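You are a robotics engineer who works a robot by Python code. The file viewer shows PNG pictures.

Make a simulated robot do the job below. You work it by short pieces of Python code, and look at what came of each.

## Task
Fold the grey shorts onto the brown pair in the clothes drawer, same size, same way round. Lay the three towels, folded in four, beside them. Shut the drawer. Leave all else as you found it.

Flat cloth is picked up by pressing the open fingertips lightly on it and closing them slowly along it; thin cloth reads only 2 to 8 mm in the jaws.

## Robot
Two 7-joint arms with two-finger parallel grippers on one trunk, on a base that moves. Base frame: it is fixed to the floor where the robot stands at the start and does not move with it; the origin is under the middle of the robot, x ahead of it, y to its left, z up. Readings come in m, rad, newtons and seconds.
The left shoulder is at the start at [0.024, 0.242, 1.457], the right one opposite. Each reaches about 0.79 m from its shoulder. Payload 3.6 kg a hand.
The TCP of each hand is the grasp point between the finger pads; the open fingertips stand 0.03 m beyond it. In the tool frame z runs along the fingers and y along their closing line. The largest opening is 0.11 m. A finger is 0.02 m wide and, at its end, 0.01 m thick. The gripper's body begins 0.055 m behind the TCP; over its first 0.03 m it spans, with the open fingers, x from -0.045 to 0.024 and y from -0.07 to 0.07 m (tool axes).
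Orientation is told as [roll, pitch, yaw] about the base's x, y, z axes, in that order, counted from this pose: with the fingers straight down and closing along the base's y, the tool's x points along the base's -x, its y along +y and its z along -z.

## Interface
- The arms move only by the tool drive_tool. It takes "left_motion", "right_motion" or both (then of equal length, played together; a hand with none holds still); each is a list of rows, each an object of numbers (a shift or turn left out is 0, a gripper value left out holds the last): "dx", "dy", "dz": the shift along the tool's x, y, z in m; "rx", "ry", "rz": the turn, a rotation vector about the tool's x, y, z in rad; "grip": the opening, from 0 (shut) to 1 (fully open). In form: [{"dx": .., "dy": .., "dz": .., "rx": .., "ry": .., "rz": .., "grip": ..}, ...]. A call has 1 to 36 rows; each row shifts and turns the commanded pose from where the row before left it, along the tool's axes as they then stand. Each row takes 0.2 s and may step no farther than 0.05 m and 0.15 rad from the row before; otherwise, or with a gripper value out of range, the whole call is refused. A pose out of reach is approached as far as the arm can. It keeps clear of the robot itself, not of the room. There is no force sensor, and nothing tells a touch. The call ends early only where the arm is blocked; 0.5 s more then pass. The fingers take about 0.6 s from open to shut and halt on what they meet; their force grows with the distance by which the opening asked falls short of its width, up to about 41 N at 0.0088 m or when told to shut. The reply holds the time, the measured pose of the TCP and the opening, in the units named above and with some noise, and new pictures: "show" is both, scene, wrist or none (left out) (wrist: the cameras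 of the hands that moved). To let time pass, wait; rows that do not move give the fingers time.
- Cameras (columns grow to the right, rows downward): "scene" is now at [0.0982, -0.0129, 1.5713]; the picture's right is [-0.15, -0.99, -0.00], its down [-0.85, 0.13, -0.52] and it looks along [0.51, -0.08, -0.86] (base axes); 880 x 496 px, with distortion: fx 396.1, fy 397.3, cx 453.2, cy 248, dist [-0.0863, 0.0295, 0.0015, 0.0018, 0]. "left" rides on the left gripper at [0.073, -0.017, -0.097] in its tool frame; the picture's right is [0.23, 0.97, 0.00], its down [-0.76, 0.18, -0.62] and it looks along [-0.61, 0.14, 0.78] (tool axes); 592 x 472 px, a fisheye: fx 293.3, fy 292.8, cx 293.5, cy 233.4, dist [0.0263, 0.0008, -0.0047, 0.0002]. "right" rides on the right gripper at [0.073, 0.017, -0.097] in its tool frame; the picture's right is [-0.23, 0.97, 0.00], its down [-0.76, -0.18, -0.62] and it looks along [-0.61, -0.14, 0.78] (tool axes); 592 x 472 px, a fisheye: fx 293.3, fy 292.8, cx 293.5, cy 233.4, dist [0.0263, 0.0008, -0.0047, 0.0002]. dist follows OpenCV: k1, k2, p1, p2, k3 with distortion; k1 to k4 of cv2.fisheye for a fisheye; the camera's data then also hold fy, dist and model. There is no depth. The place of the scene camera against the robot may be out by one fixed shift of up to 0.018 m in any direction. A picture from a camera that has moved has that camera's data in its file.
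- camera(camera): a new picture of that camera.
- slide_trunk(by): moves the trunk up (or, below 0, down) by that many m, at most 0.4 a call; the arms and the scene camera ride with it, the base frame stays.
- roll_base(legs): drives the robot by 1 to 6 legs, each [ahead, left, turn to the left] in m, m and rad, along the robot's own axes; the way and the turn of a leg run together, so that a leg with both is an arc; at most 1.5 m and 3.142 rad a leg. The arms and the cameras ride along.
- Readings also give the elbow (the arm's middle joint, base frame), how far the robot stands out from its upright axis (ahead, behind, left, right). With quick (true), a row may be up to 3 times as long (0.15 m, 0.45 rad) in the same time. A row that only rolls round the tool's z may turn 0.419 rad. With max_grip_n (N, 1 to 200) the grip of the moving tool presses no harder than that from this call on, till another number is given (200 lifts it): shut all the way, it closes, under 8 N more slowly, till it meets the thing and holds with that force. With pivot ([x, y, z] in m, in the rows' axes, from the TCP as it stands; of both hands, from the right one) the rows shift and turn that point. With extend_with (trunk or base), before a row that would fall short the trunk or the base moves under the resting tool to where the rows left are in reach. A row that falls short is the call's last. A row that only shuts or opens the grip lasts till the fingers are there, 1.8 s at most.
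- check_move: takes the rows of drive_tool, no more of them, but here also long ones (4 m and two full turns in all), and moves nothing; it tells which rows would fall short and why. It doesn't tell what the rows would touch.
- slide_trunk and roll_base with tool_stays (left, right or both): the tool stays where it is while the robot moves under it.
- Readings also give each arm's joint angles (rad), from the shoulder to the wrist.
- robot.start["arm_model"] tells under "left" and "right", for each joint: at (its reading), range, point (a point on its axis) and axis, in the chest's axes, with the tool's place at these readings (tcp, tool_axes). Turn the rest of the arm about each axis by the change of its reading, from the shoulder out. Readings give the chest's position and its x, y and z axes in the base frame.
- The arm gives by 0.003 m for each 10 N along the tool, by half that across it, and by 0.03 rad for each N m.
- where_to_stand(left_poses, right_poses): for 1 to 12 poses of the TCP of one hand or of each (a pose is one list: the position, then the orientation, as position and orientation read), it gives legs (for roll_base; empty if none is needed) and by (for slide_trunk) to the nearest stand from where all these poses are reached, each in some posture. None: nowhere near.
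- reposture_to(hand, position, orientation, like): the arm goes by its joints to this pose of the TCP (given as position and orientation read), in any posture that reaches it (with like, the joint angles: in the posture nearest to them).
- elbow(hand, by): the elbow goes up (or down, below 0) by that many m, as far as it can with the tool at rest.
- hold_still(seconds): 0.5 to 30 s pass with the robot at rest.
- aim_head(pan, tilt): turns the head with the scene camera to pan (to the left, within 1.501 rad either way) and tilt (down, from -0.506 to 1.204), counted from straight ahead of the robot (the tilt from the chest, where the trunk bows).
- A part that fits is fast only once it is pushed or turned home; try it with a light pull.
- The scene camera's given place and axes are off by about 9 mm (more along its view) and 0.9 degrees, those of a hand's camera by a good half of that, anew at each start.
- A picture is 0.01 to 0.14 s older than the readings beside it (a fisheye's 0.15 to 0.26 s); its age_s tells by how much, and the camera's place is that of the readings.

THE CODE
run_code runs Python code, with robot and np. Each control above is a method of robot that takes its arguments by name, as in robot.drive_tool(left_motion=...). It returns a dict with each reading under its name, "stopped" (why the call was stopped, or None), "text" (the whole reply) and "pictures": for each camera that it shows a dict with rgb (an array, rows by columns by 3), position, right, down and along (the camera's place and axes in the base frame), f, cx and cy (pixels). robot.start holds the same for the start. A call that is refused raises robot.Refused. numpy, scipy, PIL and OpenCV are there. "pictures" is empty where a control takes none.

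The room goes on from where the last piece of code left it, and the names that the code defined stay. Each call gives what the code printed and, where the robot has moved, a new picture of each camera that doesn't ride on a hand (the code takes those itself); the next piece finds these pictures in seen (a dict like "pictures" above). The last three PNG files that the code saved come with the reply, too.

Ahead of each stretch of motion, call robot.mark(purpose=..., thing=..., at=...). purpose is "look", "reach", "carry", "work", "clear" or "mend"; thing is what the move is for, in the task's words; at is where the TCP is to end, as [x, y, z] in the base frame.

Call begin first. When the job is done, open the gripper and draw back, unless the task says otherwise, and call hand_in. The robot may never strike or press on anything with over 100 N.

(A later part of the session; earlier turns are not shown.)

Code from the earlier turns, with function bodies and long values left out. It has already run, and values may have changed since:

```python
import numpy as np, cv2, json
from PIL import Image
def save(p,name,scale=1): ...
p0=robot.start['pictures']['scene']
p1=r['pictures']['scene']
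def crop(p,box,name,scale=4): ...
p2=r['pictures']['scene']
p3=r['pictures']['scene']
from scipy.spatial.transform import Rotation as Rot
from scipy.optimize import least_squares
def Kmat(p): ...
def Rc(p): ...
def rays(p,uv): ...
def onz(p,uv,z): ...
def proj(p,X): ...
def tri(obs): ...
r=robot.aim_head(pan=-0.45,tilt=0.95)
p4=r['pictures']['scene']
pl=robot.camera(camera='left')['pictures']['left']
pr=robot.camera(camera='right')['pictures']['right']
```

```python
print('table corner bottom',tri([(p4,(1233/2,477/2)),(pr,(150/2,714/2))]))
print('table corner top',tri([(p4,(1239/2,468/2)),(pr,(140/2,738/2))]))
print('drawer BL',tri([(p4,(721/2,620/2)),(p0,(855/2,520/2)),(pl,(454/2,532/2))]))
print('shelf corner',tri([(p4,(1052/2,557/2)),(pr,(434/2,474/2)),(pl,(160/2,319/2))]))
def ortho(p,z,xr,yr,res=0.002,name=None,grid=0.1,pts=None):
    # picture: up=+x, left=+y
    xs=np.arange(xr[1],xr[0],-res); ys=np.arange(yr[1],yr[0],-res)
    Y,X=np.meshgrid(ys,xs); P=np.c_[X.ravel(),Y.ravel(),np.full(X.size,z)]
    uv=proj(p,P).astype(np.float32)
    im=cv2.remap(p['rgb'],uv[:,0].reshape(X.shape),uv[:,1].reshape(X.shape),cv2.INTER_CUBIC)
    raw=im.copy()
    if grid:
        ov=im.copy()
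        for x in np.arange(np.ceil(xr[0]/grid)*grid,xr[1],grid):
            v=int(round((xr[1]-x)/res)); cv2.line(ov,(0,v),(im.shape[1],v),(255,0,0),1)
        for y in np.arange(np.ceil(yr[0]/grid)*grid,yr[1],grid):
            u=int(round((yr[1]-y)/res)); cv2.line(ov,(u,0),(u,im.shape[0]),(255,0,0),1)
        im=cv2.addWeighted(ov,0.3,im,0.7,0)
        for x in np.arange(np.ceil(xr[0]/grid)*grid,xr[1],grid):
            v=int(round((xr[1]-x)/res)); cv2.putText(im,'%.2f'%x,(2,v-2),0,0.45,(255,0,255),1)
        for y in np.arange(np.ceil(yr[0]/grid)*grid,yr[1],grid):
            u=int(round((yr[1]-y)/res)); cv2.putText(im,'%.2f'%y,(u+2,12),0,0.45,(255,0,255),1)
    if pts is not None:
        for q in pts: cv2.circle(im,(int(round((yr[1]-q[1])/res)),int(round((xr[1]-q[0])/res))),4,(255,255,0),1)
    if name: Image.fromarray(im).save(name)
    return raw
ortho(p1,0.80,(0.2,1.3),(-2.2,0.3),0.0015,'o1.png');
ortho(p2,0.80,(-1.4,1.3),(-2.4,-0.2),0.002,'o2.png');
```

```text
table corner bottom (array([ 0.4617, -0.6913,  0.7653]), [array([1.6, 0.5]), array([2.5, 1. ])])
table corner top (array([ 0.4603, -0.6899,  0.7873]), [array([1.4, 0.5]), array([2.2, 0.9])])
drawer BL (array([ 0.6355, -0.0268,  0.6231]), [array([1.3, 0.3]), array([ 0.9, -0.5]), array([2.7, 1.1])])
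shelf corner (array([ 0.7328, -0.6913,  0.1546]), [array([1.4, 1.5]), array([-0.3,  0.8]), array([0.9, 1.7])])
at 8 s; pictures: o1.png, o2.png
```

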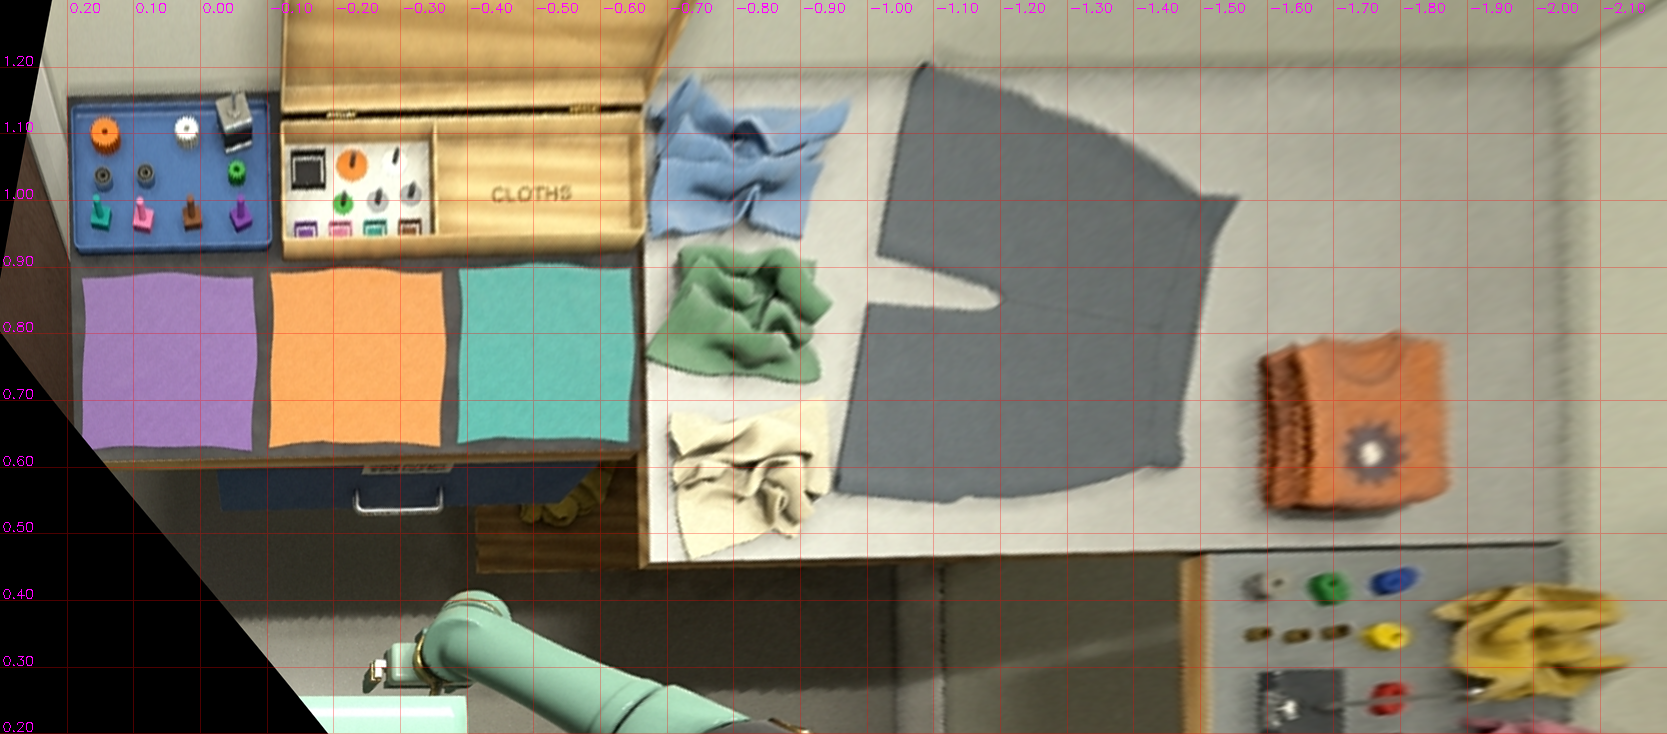

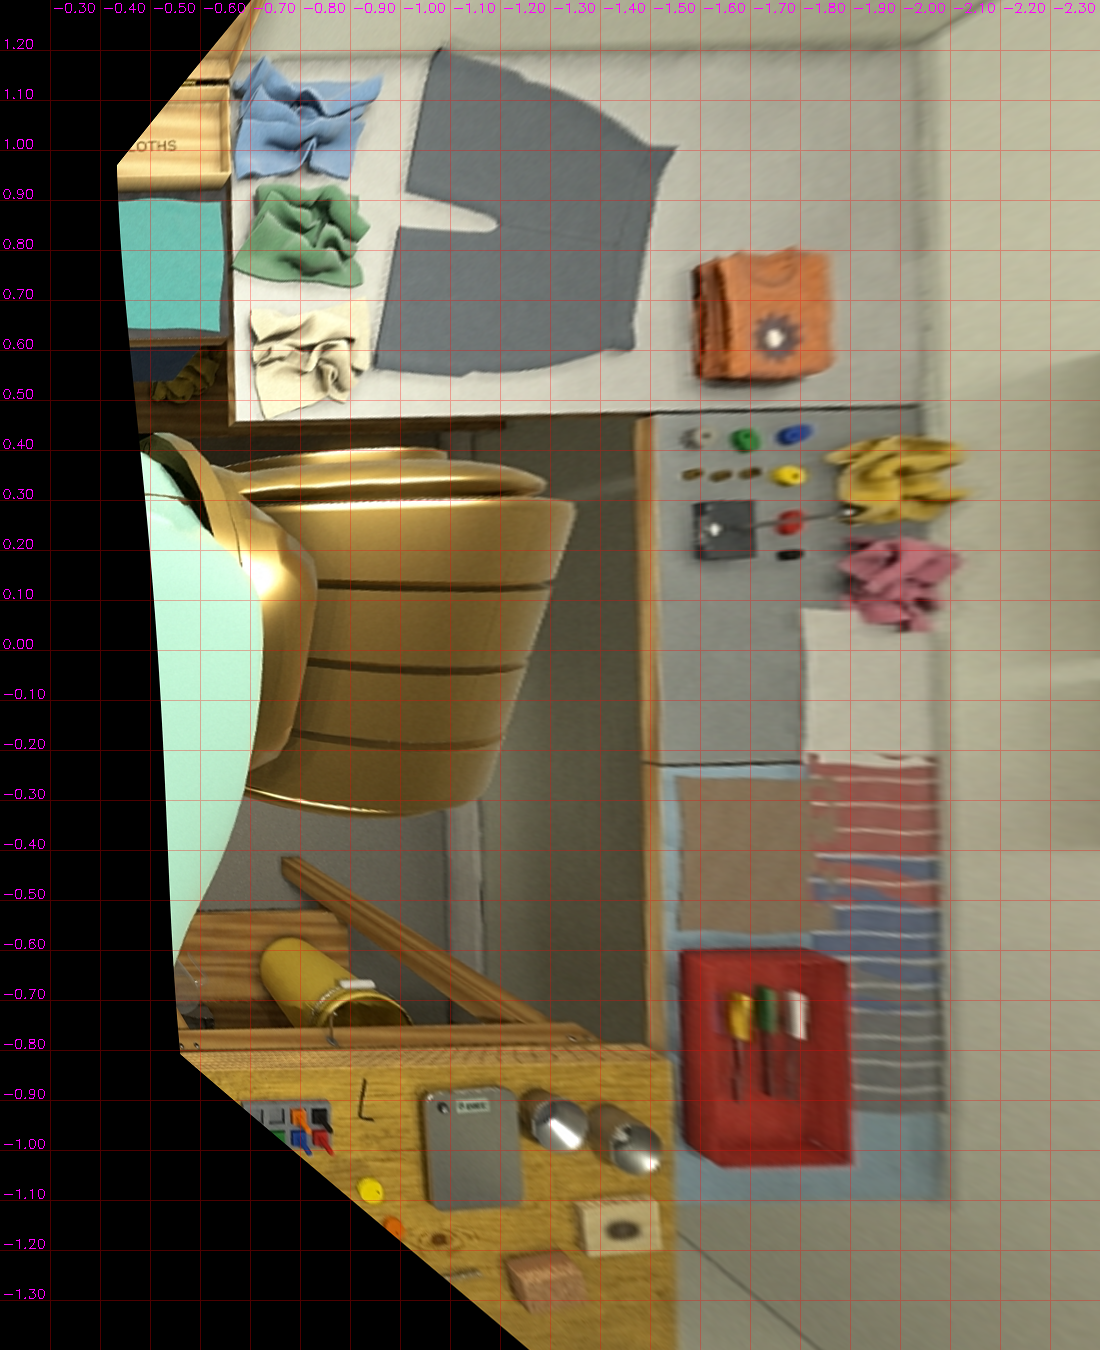

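```python
R0=np.diag([-1.,1,-1])
def o2R(o): return Rot.from_euler('xyz',o).as_matrix()@R0
def R2o(R): return Rot.from_matrix(R@R0.T).as_euler('xyz')
def Rx(a): return Rot.from_rotvec([a,0,0]).as_matrix()
def Ry(a): return Rot.from_rotvec([0,a,0]).as_matrix()
def Rz(a): return Rot.from_rotvec([0,0,a]).as_matrix()
def onx(p,uv,x):
    d=rays(p,uv); t=(x-p['position'][0])/d[:,0]
    return p['position']+d*t[:,None]
print(onx(p4,[(880/2,532/2),(977/2,495/2),(721/2,620/2)],0.635))
print(onx(p0,[(1026/2,470/2),(1133/2,455/2)],0.635))
print(onz(p4,[(893/2,551/2),(983/2,513/2)],0.70))
def pose(p,R): return [float(v) for v in p]+[float(v) for v in R2o(R)]
for b in (60,75,90):
  for yaw in (1.5708,-1.5708):
    R=Ry(-np.radians(b))@Rz(yaw)@R0
    w=robot.where_to_stand(right_poses=[pose([0.575,-0.31,0.70],R),pose([0.45,-0.31,0.70],R)])
    print(b,yaw,w['text'])
print(w)
for P in ([1.12,-1.08,0.83],[1.0,-1.5,0.83],[1.1,-0.72,0.83]):
    w=robot.where_to_stand(left_poses=[pose(P,R0)]); print(P,w['text'])
w=robot.where_to_stand(left_poses=[pose([1.12,-1.08,0.83],R0)],right_poses=[pose([0.98,-1.5,0.83],R0)]); print(w['text'])
```

```text
[[ 0.635  -0.2596  0.6861]
 [ 0.635  -0.4083  0.6811]
 [ 0.635  -0.024   0.6285]]
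[[ 0.635  -0.2553  0.6938]
 [ 0.635  -0.4023  0.6965]]
[[ 0.5926 -0.2592  0.7   ]
 [ 0.5941 -0.3935  0.7   ]]
60 1.5708 legs: []
by: -0.4
60 -1.5708 legs: []
by: -0.4
75 1.5708 legs: []
by: -0.4
75 -1.5708 legs: []
by: -0.4
90 1.5708 legs: []
by: -0.4
90 -1.5708 legs: []
by: -0.4
{'stopped': None, 'text': 'legs: []\nby: -0.4', 'legs': [], 'by': -0.4, 'pictures': {}}
[1.12, -1.08, 0.83] legs: None
by: None
[1.0, -1.5, 0.83] legs: [[0.3, -1.2, 0.0], [0.0, 0.0, -1.571]]
by: -0.3
[1.1, -0.72, 0.83] legs: [[0.45, -0.525, 0.0], [0.0, 0.0, -1.047]]
by: -0.3
legs: None
by: None
at 8 s; pictures: scene
```

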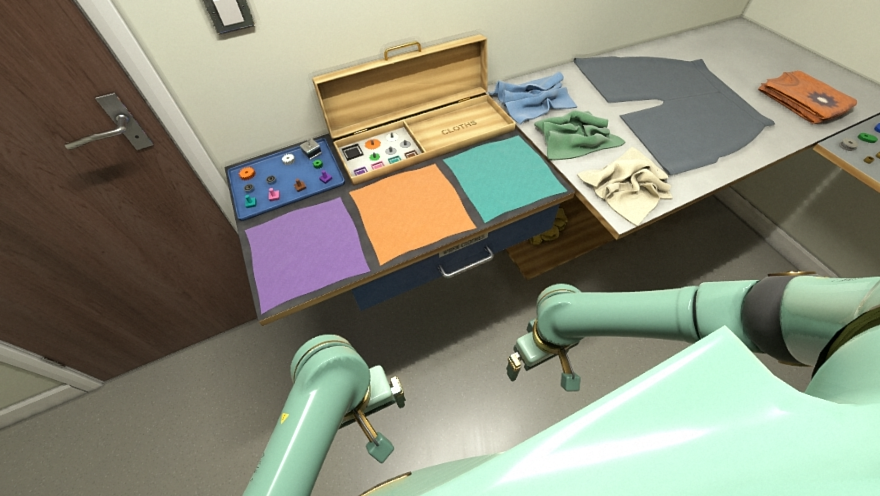

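```python
AM=robot.start['arm_model']
def fk_chest(h,q,full=False):
    m=AM[h]; R=np.eye(3); t=np.zeros(3); pts=[]
    for i in range(7):
        a=np.array(m['axis'][i]); a=a/np.linalg.norm(a); p=np.array(m['point'][i])
        pts.append(R@p+t)
        Ri=Rot.from_rotvec(a*(q[i]-m['at'][i])).as_matrix(); ti=p-Ri@p
        t=R@ti+t; R=R@Ri
    T=np.array(m['tool_axes']).T; u,s,vt=np.linalg.svd(T); T=u@vt
    if full: return R@np.array(m['tcp'])+t,R@T,np.array(pts)
    return R@np.array(m['tcp'])+t,R@T
S=dict(robot.start)
def upd(r):
    for k,v in r.items():
        if k not in('pictures','text'): S[k]=v
    if r.get('stopped'): print('STOPPED:',r['stopped'])
    return r
def cur(h): return np.array(S[h+'_position'],float),o2R(S[h+'_orientation'])
def fk(h,q=None):
    if q is None: q=S[h+'_joint angles']
    C=np.array(S['chest axes']).T; c=np.array(S['chest position'])
    p,R=fk_chest(h,q); return C@p+c,C@R
def st():
    for h in('left','right'):
        print(h,np.round(S[h+'_position'],4),np.round(S[h+'_orientation'],3),'open',S[h+'_opening'],'q',np.round(S[h+'_joint angles'],2),'elb',np.round(S[h+'_elbow'],2))
    print('t',S['time_s'],'base',S['robot x, y, heading'],'chest',S['chest position'],S['chest axes'][0],'out',S['stands out'],'trunk',S['trunk travel left (down, up)'])
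print(fk('left'),cur('left'))
robot.mark(purpose="reach",thing="clothes drawer handle",at=[0.58,-0.33,0.69])
r=upd(robot.slide_trunk(by=-0.3,tool_stays='both'))
print(r['text'])
```

```text
(array([0.2864, 0.0195, 0.9229]), array([[-0.9999,  0.0037,  0.0048],
       [ 0.0037,  1.    ,  0.0006],
       [-0.0048,  0.0007, -1.    ]])) (array([0.2868, 0.02  , 0.9223]), array([[-1.   ,  0.002,  0.005],
       [ 0.002,  1.   ,  0.001],
       [-0.005,  0.001, -1.   ]]))
time_s: 8.3
left_position: [0.2868, 0.02, 0.9223]
left_orientation: [0.001, -0.005, -0.002]
left_opening: 0.1099
left_joint angles: [0.08, -0.052, -0.709, 1.461, 0.599, -1.873, 1.304]
left_elbow: [0.068, 0.2071, 1.1489]
left hand out of reach, approached as far as the arm can: row 1
right_position: [0.2618, -0.313, 0.817]
right_orientation: [0.003, 0.003, -0.003]
right_opening: 0.1099
right_joint angles: [0.23, 0.712, -1.101, 1.295, 0.963, -1.002, 0.941]
right_elbow: [0.0919, -0.4261, 1.2132]
trunk travel left (down, up): [-0.568, 0.196]
robot x, y, heading: [0.0013, 0.0037, 0.002]
stands out: [0.34, 0.31, 0.3, 0.5]
chest position: [0.0045, -0.0002, 1.4572]
chest axes: [[0.9999, 0.0, -0.0113], [0.0, 1.0, 0.0002], [0.0113, -0.0002, 0.9999]]
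head pan, tilt: [-0.449, 0.949]
at 8 s; pictures: scene
```

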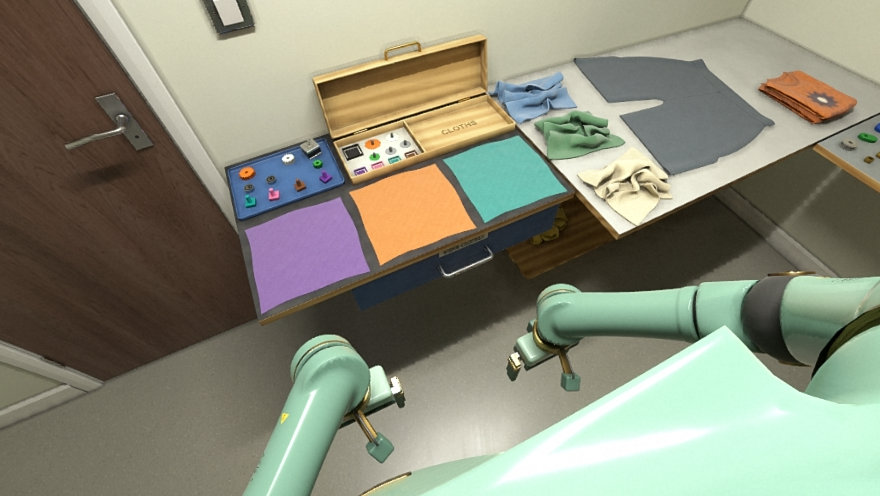

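```python
from scipy.spatial.transform import Slerp
CMD={}
def sync(hs=('left','right')):
    for h in hs: CMD[h]=cur(h)
sync()
def rang(A,B): return np.linalg.norm(Rot.from_matrix(A.T@B).as_rotvec())
def rint(A,B,s): return A@Rot.from_rotvec(Rot.from_matrix(A.T@B).as_rotvec()*s).as_matrix()
def torows(start,poses):
    p,R=start; rows=[]
    for q,Q,g in poses:
        d=R.T@(np.asarray(q)-p); w=Rot.from_matrix(R.T@Q).as_rotvec()
        row=dict(dx=float(d[0]),dy=float(d[1]),dz=float(d[2]),rx=float(w[0]),ry=float(w[1]),rz=float(w[2]))
        if g is not None: row['grip']=float(np.clip(g,0,1))
        rows.append(row); p,R=np.asarray(q,float),Q
    return rows
def bez(P,s):
    P=[np.asarray(p,float) for p in P]
    while len(P)>1: P=[(1-s)*a+s*b for a,b in zip(P[:-1],P[1:])]
    return P[0]
def W(p=None,R=None,g=None,via=None): return dict(p=None if p is None else np.asarray(p,float),R=R,g=g,via=via or [])
GR={'left':1.0,'right':1.0}
def build(segs,start=None):
    """segs: list of dict(left=W,right=W,v=step,n=rows) -> poses per hand"""
    hs=[h for h in('left','right') if any(s.get(h) is not None for s in segs)]
    state={h:[(start or CMD)[h][0].copy(),(start or CMD)[h][1].copy(),GR[h]] for h in hs}; out={h:[] for h in hs}
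    for s in segs:
        n=s.get('n',1); info={}
        for h in hs:
            w=s.get(h) or W(); p,R,g=state[h]
            q=p if w['p'] is None else w['p']; Q=R if w['R'] is None else w['R']; G=g if w['g'] is None else w['g']
            ss=np.linspace(0,1,101); C=np.array([bez([p]+w['via']+[q],t) for t in ss])
            L=np.r_[0,np.cumsum(np.linalg.norm(np.diff(C,axis=0),axis=1))]
            n=max(n,int(np.ceil(L[-1]/s.get('v',0.045)-1e-6)),int(np.ceil(rang(R,Q)/s.get('w',0.14)-1e-6)))
            info[h]=(C,L,R,Q,g,G,q)
        for h in hs:
            C,L,R,Q,g,G,q=info[h]
            for i in range(1,n+1):
                t=i/n
                pp=np.array([np.interp(t*L[-1],L,C[:,k]) for k in range(3)]) if L[-1]>1e-9 else q
                out[h].append((pp,rint(R,Q,t),(g+(G-g)*t) if G!=g else None))
            state[h]=[q.copy(),Q,G]
    return out,state
def chk(segs,start=None):
    out,_=build(segs); n=len(next(iter(out.values())))
    k=int(np.ceil(n/36)); idx=list(range(n-1,-1,-k))[::-1]
    r=robot.check_move(**{h+'_motion':torows(CMD[h],[out[h][i] for i in idx]) for h in out}); print('chk n=%d:'%n,r['text']); return r
def run(out,show=None,**kw):
    n=len(next(iter(out.values()))); r=None
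    k=int(np.ceil(n/36)); cuts=np.linspace(0,n,k+1).round().astype(int)
    for a,b in zip(cuts[:-1],cuts[1:]):
        args={h+'_motion':torows(CMD[h],out[h][a:b]) for h in out}
        if show and b==n: args['show']=show
        r=upd(robot.drive_tool(**args,**kw))
        for h in out:
            CMD[h]=(np.array(out[h][b-1][0],float),out[h][b-1][1])
            for x in out[h][a:b]:
                if x[2] is not None: GR[h]=x[2]
        bad=[l for l in r['text'].split('\n') if any(w in l for w in('reach','block','short','backed'))]
        if bad or r['stopped']:
            print('!!',bad); sync(list(out)); r['bad']=True; break
    for h in out:
        p,R=cur(h); print(h,'at',p,'err',(p-CMD[h][0]).round(4),'ang %.3f'%rang(R,CMD[h][1]),'open',S[h+'_opening'])
    return r
def go(segs,show=None,**kw):
    out,_=build(segs); return run(out,show,**kw)
def Rt(yaw=0,tilt=0,tdir=0):
    """fingers leaning by tilt toward heading tdir; yaw about vertical first"""
    return Rz(tdir)@Ry(-tilt)@Rz(-tdir)@Rz(yaw)@R0
Rh=Rt(np.pi/2,np.radians(70))
chk([dict(left=W([0.36,0.27,0.93],R0),right=W([0.40,-0.33,0.95],Rt(np.pi/2,np.radians(50))))]);
chk([dict(left=W([0.36,0.27,0.93],R0),right=W([0.40,-0.33,0.95],Rt(-np.pi/2,np.radians(50))))]);
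```

```text
chk n=13: every row is in reach
chk n=13: every row is in reach
at 8 s; pictures: scene
```

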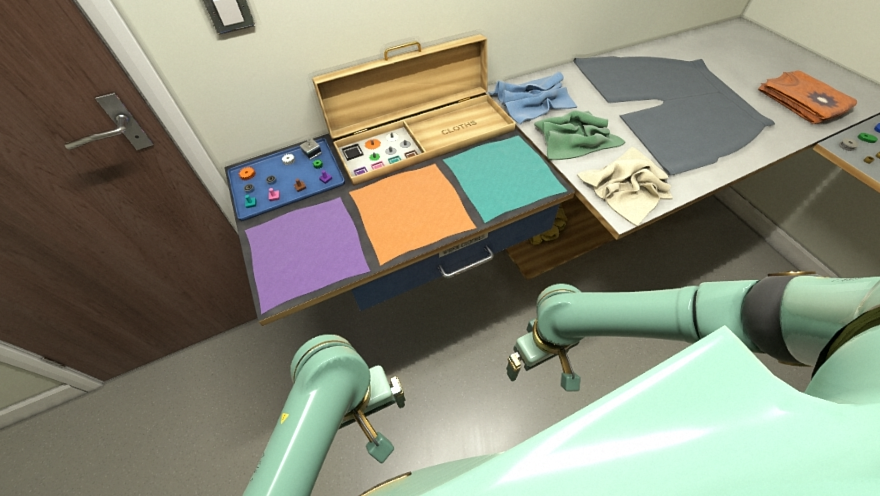

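```python
segs=[dict(left=W([0.36,0.27,0.95],R0),right=W([0.42,-0.33,1.05],Rh,g=0.55))]
r=chk(segs)
if 'every row' in r['text']:
    go(segs)
    r=upd(robot.slide_trunk(by=-0.35,tool_stays='left')); print(r['text']); sync()
    pr=robot.camera(camera='right')['pictures']['right']; save(pr,'r.png',2)
```

```text
chk n=14: every row is in reach
left at [0.3596 0.2713 0.951 ] err [-0.0004  0.0013  0.001 ] ang 0.004 open 0.1099
right at [ 0.4199 -0.3299  1.0496] err [-0.0001  0.0001 -0.0004] ang 0.007 open 0.0611
time_s: 17.3
left_position: [0.3597, 0.2707, 0.9513]
left_orientation: [0.003, -0.003, -0.002]
left_opening: 0.1099
left_joint angles: [1.196, 1.098, -0.703, 2.445, 2.693, -2.597, 2.3]
left_elbow: [0.246, 0.5109, 1.0279]
right_position: [0.4206, -0.3297, 0.7009]
right_orientation: [-1.218, 0.003, 1.572]
right_opening: 0.0611
right_joint angles: [-0.141, 0.986, -0.588, 2.007, -0.819, -0.843, 0.529]
right_elbow: [0.0572, -0.4931, 0.9191]
trunk travel left (down, up): [-0.218, 0.546]
robot x, y, heading: [0.0013, 0.0037, 0.002]
stands out: [0.46, 0.31, 0.58, 0.57]
chest position: [0.0835, -0.0001, 1.1044]
chest axes: [[0.9729, 0.0, -0.2314], [0.0, 1.0, 0.0], [0.2314, 0.0, 0.9729]]
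head pan, tilt: [-0.449, 0.949]
at 17 s; pictures: scene, r.png
```

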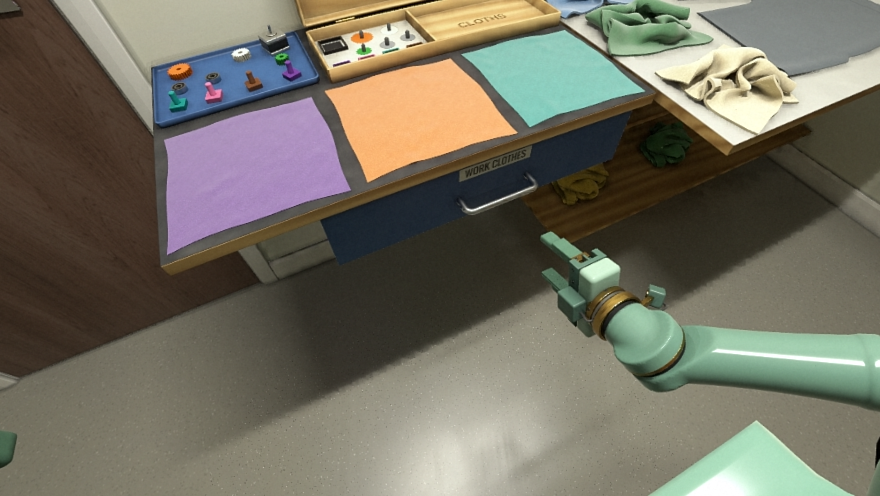

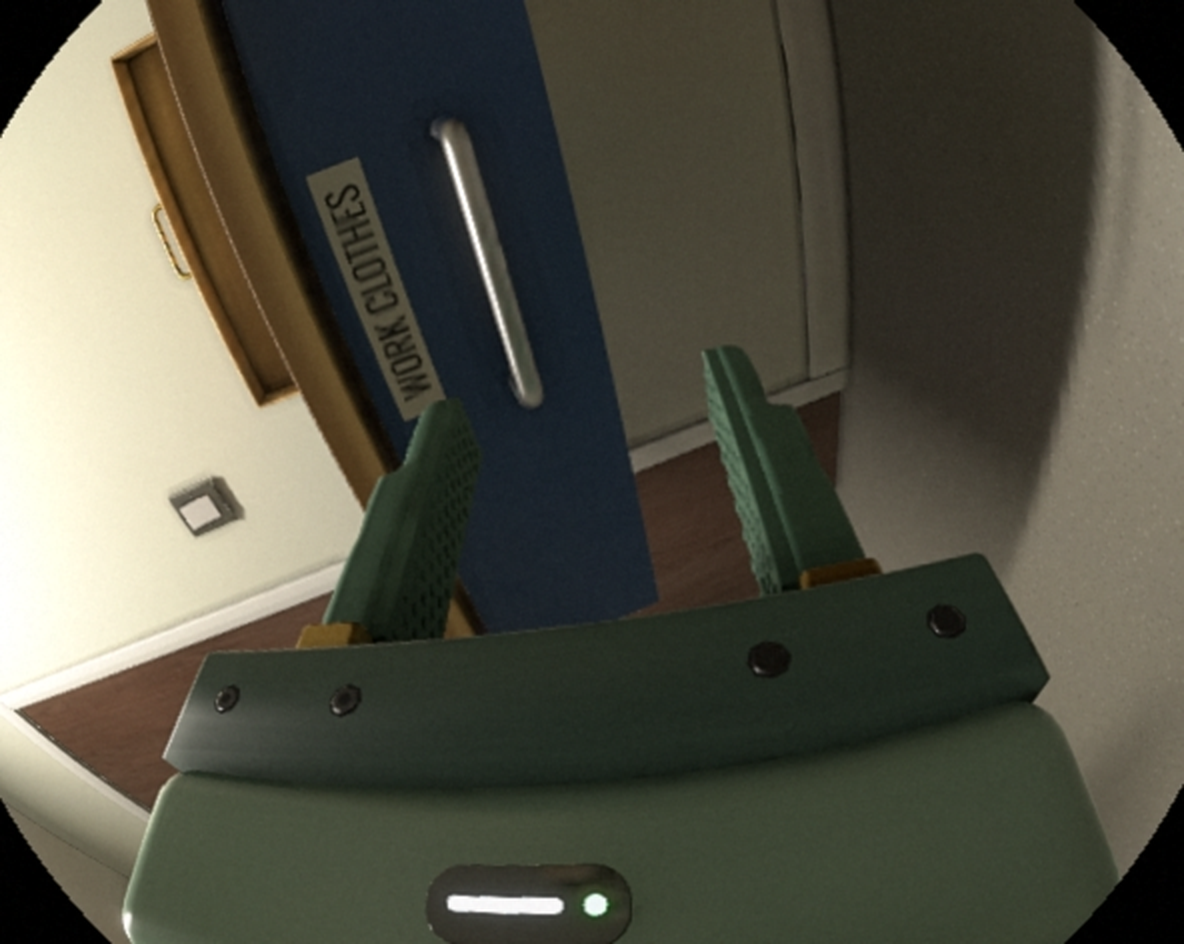

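```python
p5=seen['scene']; print(p5['position'],p5['along'])
crop(p5,(440,130,560,230),'c0.png',8)
crop(pr,(130,40,330,230),'c1.png',5)
print('label BL',tri([(p5,(460,183)),(pr,(445/2,400/2))]))
print('label TR',tri([(p5,(530.5,145)),(pr,(306/2,177/2))]))
print('label BR',tri([(p5,(530,158)),(pr,(358/2,157/2))]))
print('drawer BL',tri([(p5,(339,264.5)),(pr,(658/2,600/2))]),tri([(p5,(339,264.5)),(p4,(721/2,620/2))]))
print('bar L',tri([(p5,(470,212)),(pr,(531/2,398/2))]))
print('bar R',tri([(p5,(534.5,186)),(pr,(452/2,131/2))]))
print('table corner top',tri([(p4,(1239/2,468/2)),(p5,(733,146.5))]))
print('teal corner',tri([(p4,(1134/2,381/2)),(p5,(645,92))]))
print('purple corner',tri([(p4,(739/2,542/2)),(p5,(350,191))]))
```

```text
[ 0.1993 -0.0394  1.2206] [ 0.5244 -0.2531 -0.813 ]
label BL (array([ 0.6259, -0.2554,  0.7355]), [array([-1.4,  2.5]), array([-3.6, -2.1])])
label TR (array([ 0.6363, -0.397 ,  0.7599]), [array([-2.5,  2. ]), array([-4.6, -2.7])])
label BR (array([ 0.6313, -0.3972,  0.7327]), [array([-2.6,  2.4]), array([-5.3, -3.2])])
drawer BL (array([ 0.6206, -0.0208,  0.6437]), [array([-0.3,  3.1]), array([-2.7, -1.8])]) (array([ 0.6254, -0.0237,  0.6454]), [array([ 0.3, -0.1]), array([-0.2,  0.1])])
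bar L (array([ 0.5902, -0.2576,  0.6937]), [array([-1.5,  3.4]), array([-5.4, -3.2])])
bar R (array([ 0.6002, -0.3952,  0.6894]), [array([-2.5,  2.7]), array([-6.2, -4. ])])
table corner top (array([ 0.4503, -0.6676,  0.8116]), [array([0.4, 0.4]), array([-0.6, -0.6])])
teal corner (array([ 0.6252, -0.632 ,  0.8161]), [array([0.5, 0.4]), array([-0.7, -0.5])])
purple corner (array([ 0.6169, -0.077 ,  0.8121]), [array([ 0.1, -0. ]), array([-0.1,  0. ])])
at 17 s; pictures: c0.png, c1.png
```

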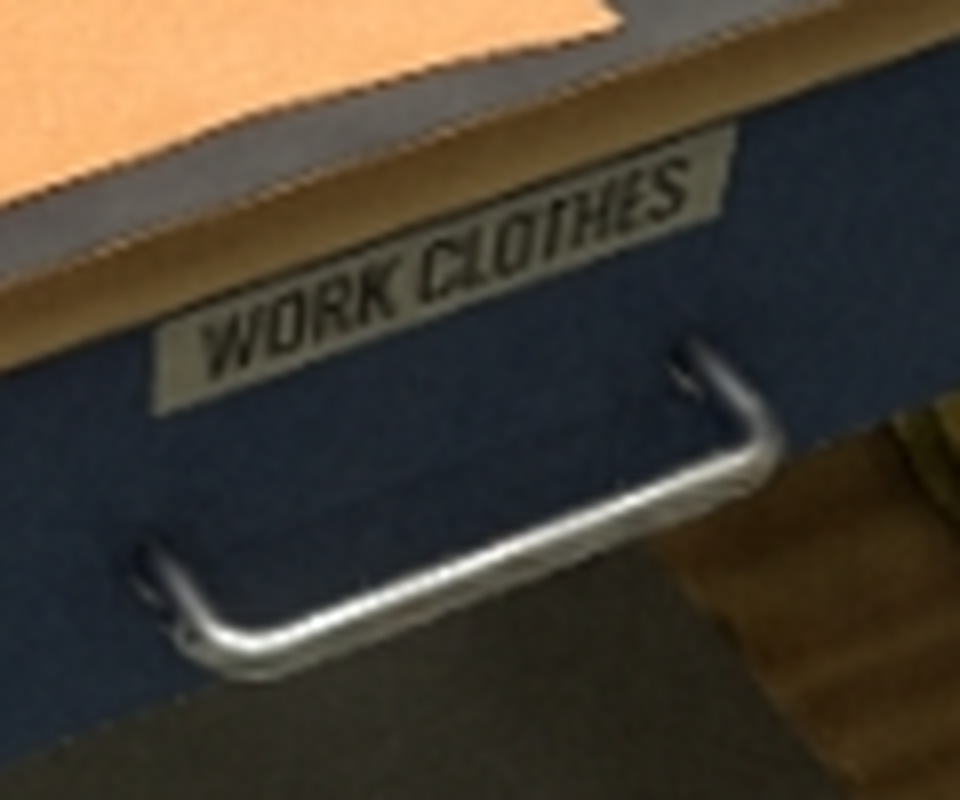

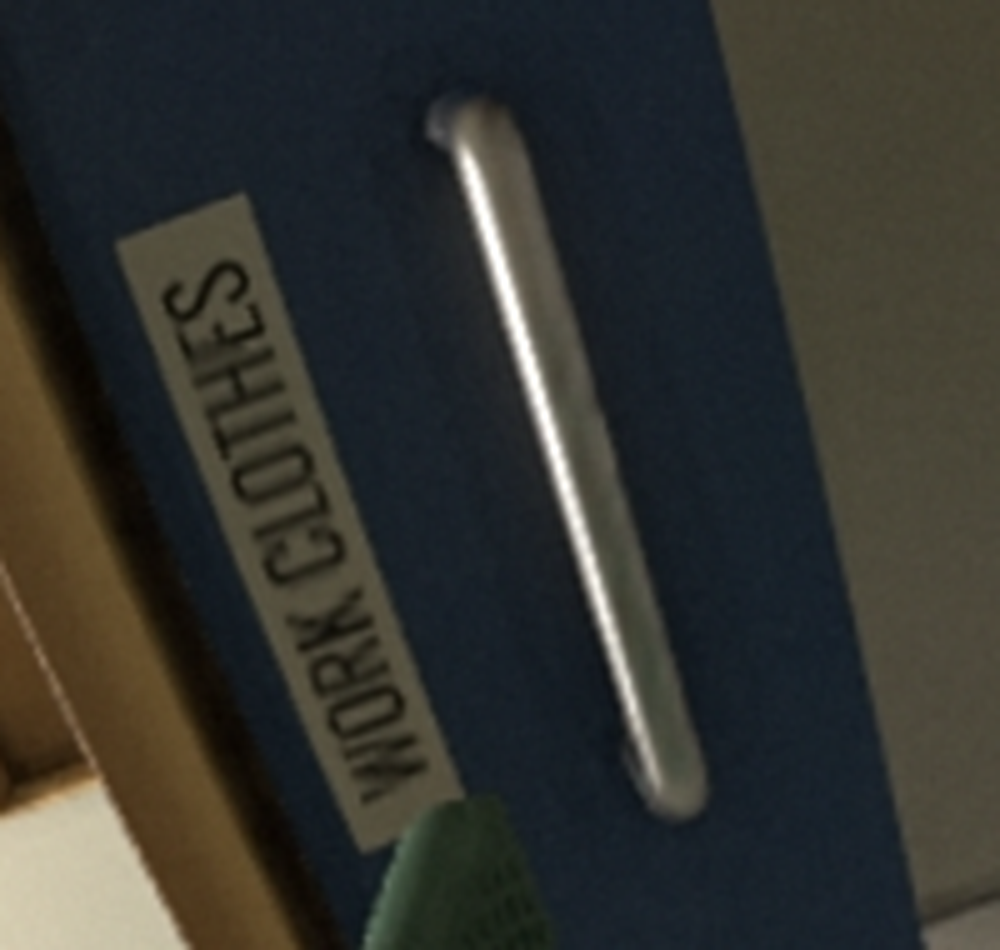

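```python
sift=cv2.SIFT_create(nfeatures=4000,contrastThreshold=0.02)
def feats(p):
    g=cv2.cvtColor(p['rgb'],cv2.COLOR_RGB2GRAY); g=cv2.resize(g,None,fx=2,fy=2,interpolation=cv2.INTER_CUBIC)
    k,d=sift.detectAndCompute(g,None); return (np.array([x.pt for x in k])-0.25+0.5)/2-0.5,d
def corr(p,c):
    q=dict(p); R=Rc(p); R2=R@Rot.from_rotvec(c[:3]).as_matrix()
    q['position']=p['position']+R@c[3:6]; q['right'],q['down'],q['along']=R2.T; return q
def pairres(a,b,ua,ub):
    da,db=rays(a,ua),rays(b,ub); t=b['position']-a['position']
    n=np.cross(t,da); n/=np.linalg.norm(n,axis=1)[:,None]
    e=np.sum(n*db,1)
    w=np.sum(da*db,1); s=(da@t-w*(db@t))/(1-w*w+1e-12)
    return e*a['f'],s,a['position']+da*s[:,None]
views=[p0,p1,p2,p3,p4,p5]; F=[feats(p) for p in views]
bf=cv2.BFMatcher(); M=[]
for i in range(len(views)):
    for j in range(i+1,len(views)):
        m=bf.knnMatch(F[i][1],F[j][1],k=2); m=[x[0] for x in m if x[0].distance<0.7*x[1].distance]
        if len(m)<8: continue
        ua=F[i][0][[x.queryIdx for x in m]]; ub=F[j][0][[x.trainIdx for x in m]]
        e,s,X=pairres(views[i],views[j],ua,ub); ok=(abs(e)<6)&(s>0.4)&(s<3.5)&(X[:,0]>0.45)
        print(i,j,len(m),ok.sum(),np.median(abs(e[ok])) if ok.any() else 0)
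        if ok.sum()>5: M.append((i,j,ua[ok],ub[ok]))
def res(c):
    V=[corr(p,c) for p in views]
    return np.concatenate([pairres(V[i],V[j],ua,ub)[0]/0.4 for i,j,ua,ub in M]+[c[:3]/0.01,c[3:]/0.006])
sol=least_squares(res,np.zeros(6),loss='soft_l1'); print(sol.x,np.median(abs(res(np.zeros(6))))*.4,np.median(abs(sol.fun))*.4)
print(np.sqrt(np.diag(np.linalg.inv(sol.jac.T@sol.jac))))
crop(p5,(520,215,680,345),'c0.png',7)
Rr=o2R(S['right_orientation']); P=np.array(S['right_position'])
tips=[P+Rr@np.array([0,s*(0.0305+0.005),0.03]) for s in(-1,1)]
print(proj(p5,tips),proj(corr(p5,sol.x),tips), proj(pr,tips)*2)
```

```text
0 1 358 306 0.30768580933282386
0 2 147 120 0.2643707394799456
0 3 55 18 1.2377685784865053
0 4 534 402 0.1878010659635173
0 5 129 72 0.5701974264913507
1 2 333 166 0.33273704172748875
1 3 50 0 0
1 4 467 391 0.2355534270273673
1 5 115 64 0.5860411489426434
2 3 53 0 0
2 4 175 135 0.2968622858105362
2 5 48 16 0.7509059185301548
3 4 23 9 1.1545799587991057
3 5 31 0 0
4 5 130 84 0.5666086515471054
[-0.0035  0.0021 -0.0003 -0.0005  0.0019  0.0073] 0.29051983712345403 0.1920920766860373
[0.0003 0.0003 0.0003 0.0005 0.0008 0.0009]
[[547.9776 244.9022]
 [548.5064 279.2882]] [[548.5416 242.2911]
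 [548.9541 277.1174]] [[454.3788 411.3953]
 [727.877  357.1622]]
at 17 s; pictures: c0.png
```

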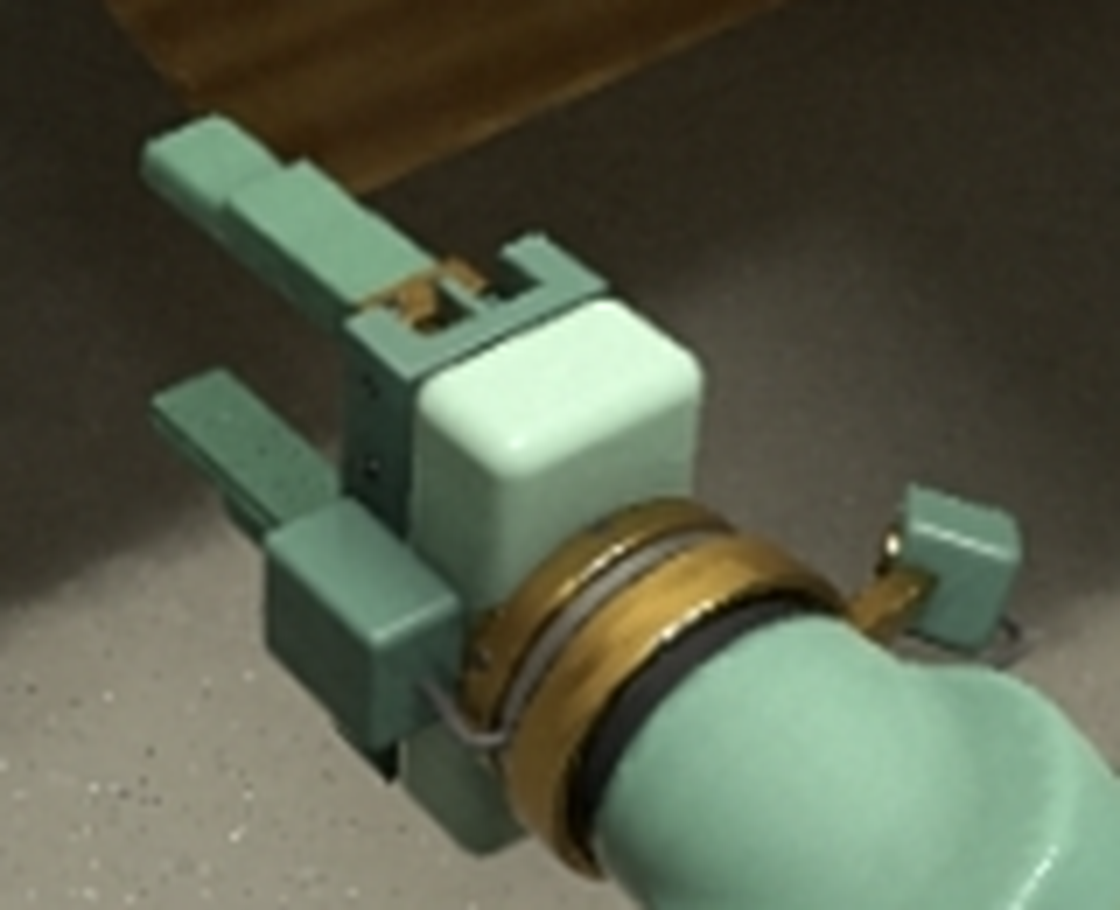

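```python
def tippt(P,R,op,s,x=0,th=0.005): return np.array(P)+R@np.array([x,s*(op/2+th),0.03])
TIPS=[(p5,tippt(P,Rr,0.0611,-1,0,0.009),(544.9,233.1)),(p5,tippt(P,Rr,0.0611,1,0,0.0),(546.4,269.5))]
MAN=[[(p5,(459.5,182)),(pr,(445/2-.5,400/2-.5))],[(p5,(531.8,145)),(pr,(153,87.7))],[(p5,(529.6,156.4)),(pr,(178.5,78))],
     [(p5,(339,264.5)),(pr,(658/2-.5,600/2-.5)),(p4,(721/2-.5,620/2-.5))]]
pr_h=pr
def cs(p,c):
    q=corr(p,c[:6]); q['position']=q['position']+c[6:9]; return q
def cal(p,c,kind):
    return cs(p,c[:9]) if kind=='s' else corr(p,c[9:15])
def res(c):
    V=[cs(p,c) for p in views]
    out=[pairres(V[i],V[j],ua,ub)[0]/1.0 for i,j,ua,ub in M]
    for p,X,uv in TIPS: out.append((proj(cs(p,c),X)[0]-uv)/1.0)
    for ob in MAN:
        o=[(cal(p,c,'s' if p['model']!='fisheye' else 'r'),uv) for p,uv in ob]
        X,_=tri(o); out+= [(proj(p,X)[0]-uv)/1.0 for p,uv in o]
    return np.concatenate(out+[c[:3]/0.01,c[3:6]/0.006,c[6:9]/0.007,c[9:12]/0.006,c[12:15]/0.003])
sol=least_squares(res,np.zeros(15),loss='soft_l1',x_scale=0.01,diff_step=None); C=sol.x; print(C)
print(sol.fun[-37:])
a,b=cs(p5,C),corr(pr,C[9:])
print('label BL',tri([(a,(459.5,182)),(b,(445/2,400/2))]))
print('label BR',tri([(a,(529.6,156.4)),(b,(178.5,78))]))
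print('bar L',tri([(a,(471,211.5)),(b,(265,198))]))
print('bar R',tri([(a,(534,186)),(b,(226,66))]))
print('table corner top',tri([(cs(p4,C),(1239/2-.5,468/2-.5)),(a,(733,146.5))]))
```

```text
[-0.0035  0.002  -0.0003 -0.0004  0.0018  0.0074 -0.0072 -0.0024 -0.0087  0.0012  0.0006 -0.0021  0.     -0.     -0.0068]
[ 0.7992  0.7629 -0.0809 -0.3306  0.3515 -0.606   0.8934  0.5191 -0.2009  0.1654 -0.3771 -0.2228 -0.3243  0.2916 -0.6517 -0.4    -0.1841 -0.6993  0.0835
 -0.0607  0.0977  0.4409 -0.353   0.2004 -0.0289 -0.0646  0.3075  1.2294 -1.0271 -0.3414 -1.2467  0.1976  0.0947 -0.3452  0.0002 -0.0128 -2.2667]
label BL (array([ 0.6138, -0.2583,  0.7326]), [array([ 0.2, -0.4]), array([0.6, 0.3])])
label BR (array([ 0.6179, -0.398 ,  0.7305]), [array([-0.3,  0.3]), array([-0.7, -0.4])])
bar L (array([ 0.5775, -0.2622,  0.6916]), [array([-0.2,  0.4]), array([-0.6, -0.3])])
bar R (array([ 0.5853, -0.3948,  0.6879]), [array([-0.2,  0.2]), array([-0.5, -0.3])])
table corner top (array([ 0.4434, -0.6703,  0.7954]), [array([0.4, 0.5]), array([-0.7, -0.7])])
at 17 s; pictures: none, as the robot has not moved
```

```python
bar=np.array([0.582,-0.328,0.690]); zt=Rh[:,2]
G=bar-0.016*zt
segs=[dict(right=W(G-0.04*zt,Rh,g=0.42))]
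chk(segs+[dict(right=W(G))])
r=go(segs,show='both'); pr2=r['pictures']['right']; p6=r['pictures']['scene']
pr2=robot.camera(camera='right')['pictures']['right']
save(pr2,'r.png',2); crop(p6,(440,130,600,270),'c0.png',7)
print(proj(corr(pr2,C[9:]),[[0.5775,-0.2622,0.6916],[0.5853,-0.3948,0.6879],bar])*2)
```

```text
chk n=4: every row is in reach
right at [ 0.529  -0.3285  0.7094] err [-0.0004 -0.0005  0.0002] ang 0.007 open 0.0459
[[631.5808 511.0168]
 [534.5977 118.0646]
 [589.8822 342.2955]]
at 19 s; pictures: scene, r.png, c0.png
```

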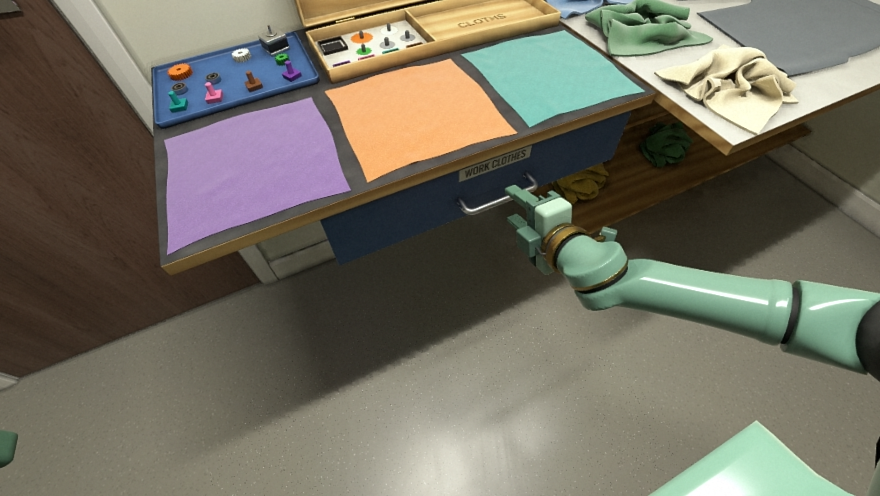

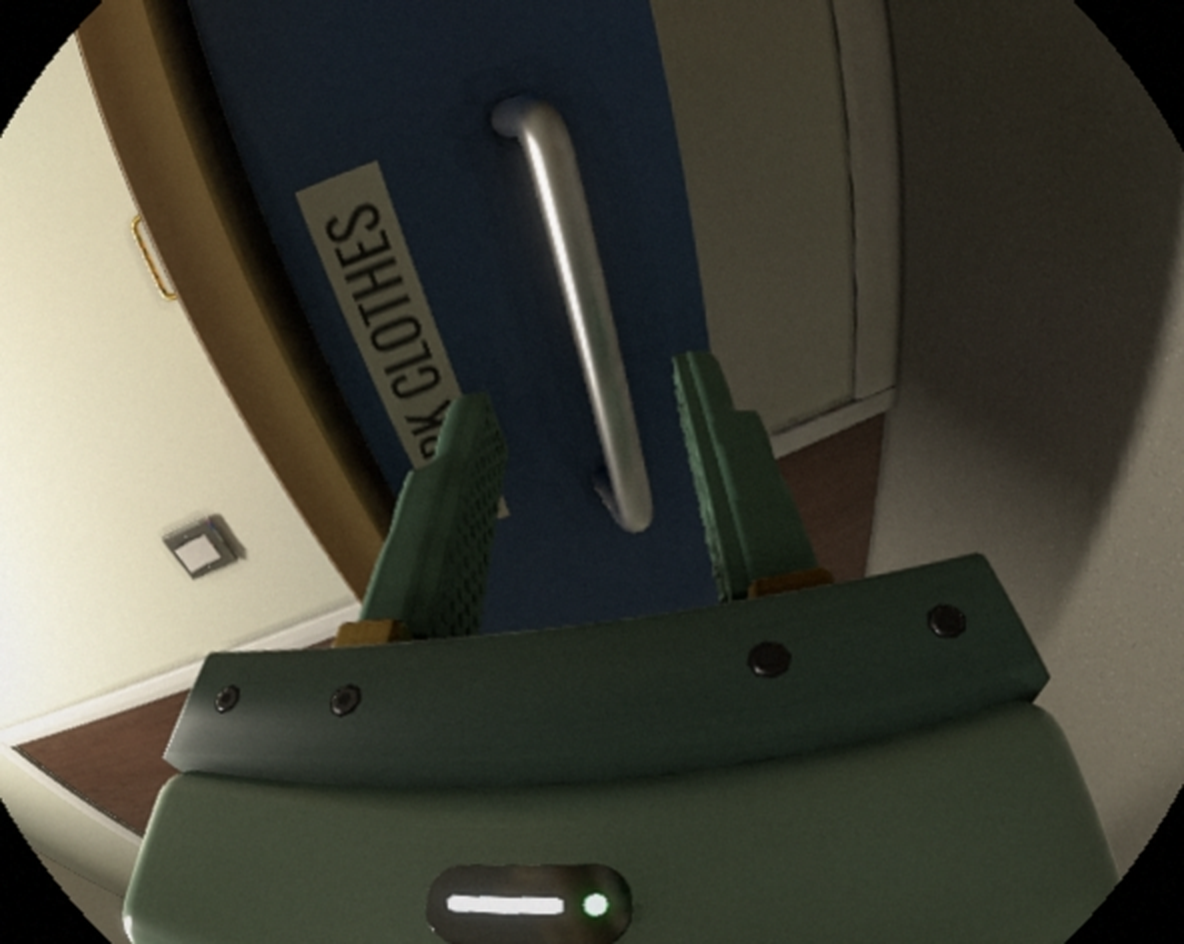

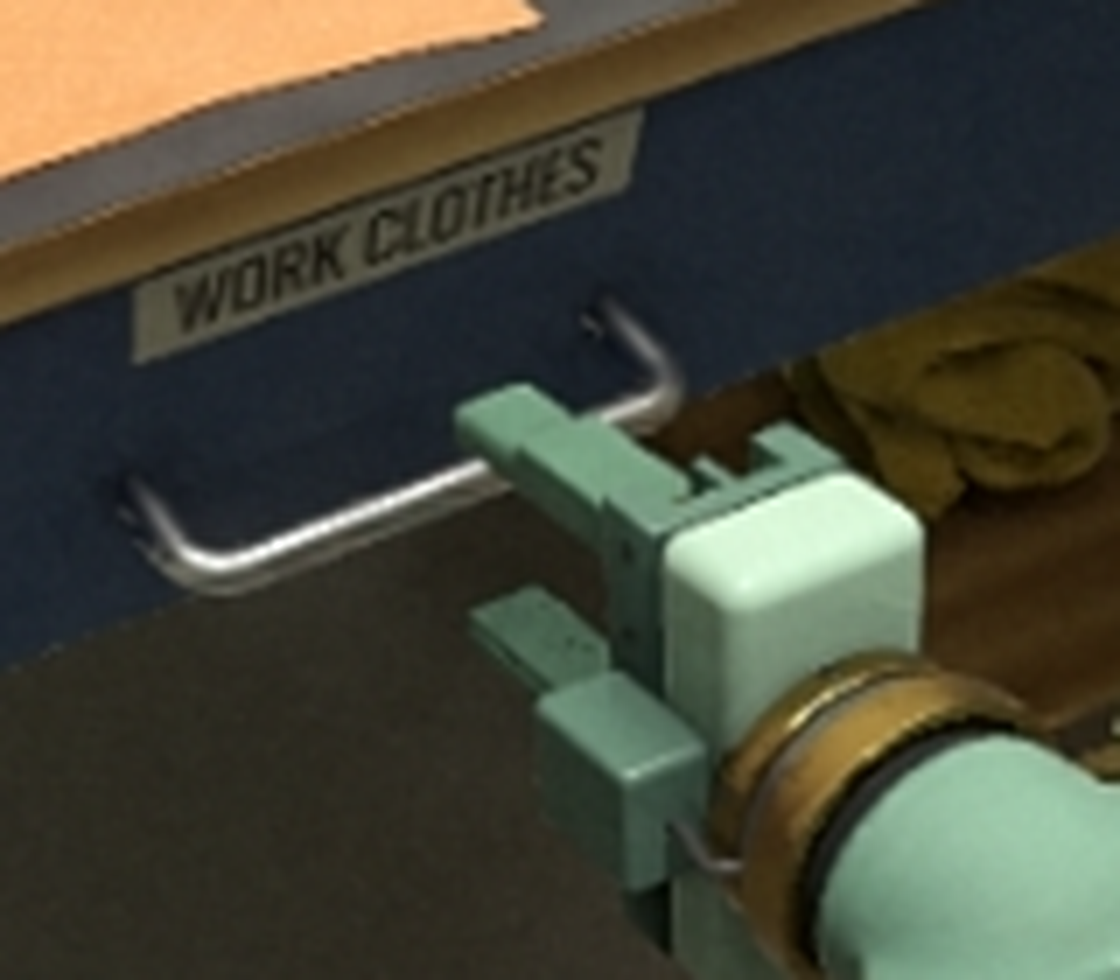

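```python
P,Rr=cur('right')
TIPS+=[(p6,tippt(P,Rr,0.0459,-1,0,0.009),(440+492/7-.5,130+395/7-.5)),(p6,tippt(P,Rr,0.0459,1,0,0.0),(440+503/7-.5,130+597/7-.5))]
MAN[0].append((pr2,(509/2-.5,516/2-.5))); MAN[1].append((pr2,(296/2-.5,192/2-.5))); MAN[2].append((pr2,(377/2-.5,161/2-.5)))
sol=least_squares(res,C,loss='soft_l1',x_scale=0.01); C=sol.x; print(C); print(sol.fun[-47:])
a,b,b2=cs(p5,C),corr(pr,C[9:]),corr(pr2,C[9:])
print('label BL',tri([(a,(459.5,182)),(b,(445/2,400/2)),(b2,(254,257.5))]))
print('label BR',tri([(a,(529.6,156.4)),(b,(178.5,78)),(b2,(188,80))]))
print('bar L',tri([(a,(471,211.5)),(b,(265,198)),(b2,(317,257))]))
print('bar R',tri([(a,(534,186)),(b,(226,66)),(b2,(271,64))]))
```

```text
[-0.0036  0.002  -0.0003 -0.0003  0.0019  0.0075 -0.0035 -0.0065 -0.0171 -0.0065  0.0013 -0.0061 -0.0027 -0.0005 -0.003 ]
[ 0.9474  0.0096  0.0686 -0.4857 -0.2689  0.4204  0.0392 -0.0412  0.5652 -0.7497  1.1179  1.5675  0.0215 -1.156  -0.1533  0.1313 -0.2063  0.0995 -0.1523
 -0.4288 -0.2854  0.2681 -0.3297  0.0693 -0.4273 -0.6781 -0.435  -1.1792  0.0963 -0.1485  0.2371  0.7766 -0.3557  0.1982 -0.0303 -0.0576  0.3128  1.2482
 -0.5061 -0.9222 -2.441  -1.0862  0.2166 -1.0139 -0.8978 -0.1769 -1.0037]
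label BL (array([ 0.608, -0.258,  0.735]), [array([ 0.5, -0.6]), array([0.8, 1.3]), array([ 0.2, -0.9])])
label BR (array([ 0.612 , -0.3941,  0.7328]), [array([-0.3,  0.3]), array([-0.3,  0.1]), array([-0.4, -0.7])])
bar L (array([ 0.5743, -0.2625,  0.6942]), [array([-0. , -0.4]), array([-0. , -0.7]), array([1. , 1.3])])
bar R (array([ 0.5798, -0.3908,  0.6915]), [array([-0.1,  0.1]), array([0.1, 0.8]), array([-0.5, -1.5])])
at 19 s; pictures: none, as the robot has not moved
```

```python
bar=np.array([0.577,-0.327,0.693]); G=bar-0.015*zt
go([dict(right=W(G,Rh),v=0.025)])
go([dict(right=W(g=0.0))],max_grip_n=30)
robot.mark(purpose="work",thing="clothes drawer",at=[0.22,-0.333,float(G[2])])
pull=np.array([-1,-0.018,0])
r=go([dict(right=W(G+0.06*pull),v=0.02)],show='both')
save(r['pictures']['right'],'r.png',1.5)
```

```text
right at [ 0.5623 -0.3282  0.6976] err [-0.0006 -0.0012 -0.0005] ang 0.007 open 0.0459
right at [ 0.5617 -0.3276  0.6943] err [-0.0012 -0.0006 -0.0038] ang 0.009 open 0.0118
right at [ 0.5033 -0.3288  0.6947] err [ 0.0004 -0.0007 -0.0034] ang 0.005 open 0.0118
at 22 s; pictures: scene, r.png
```

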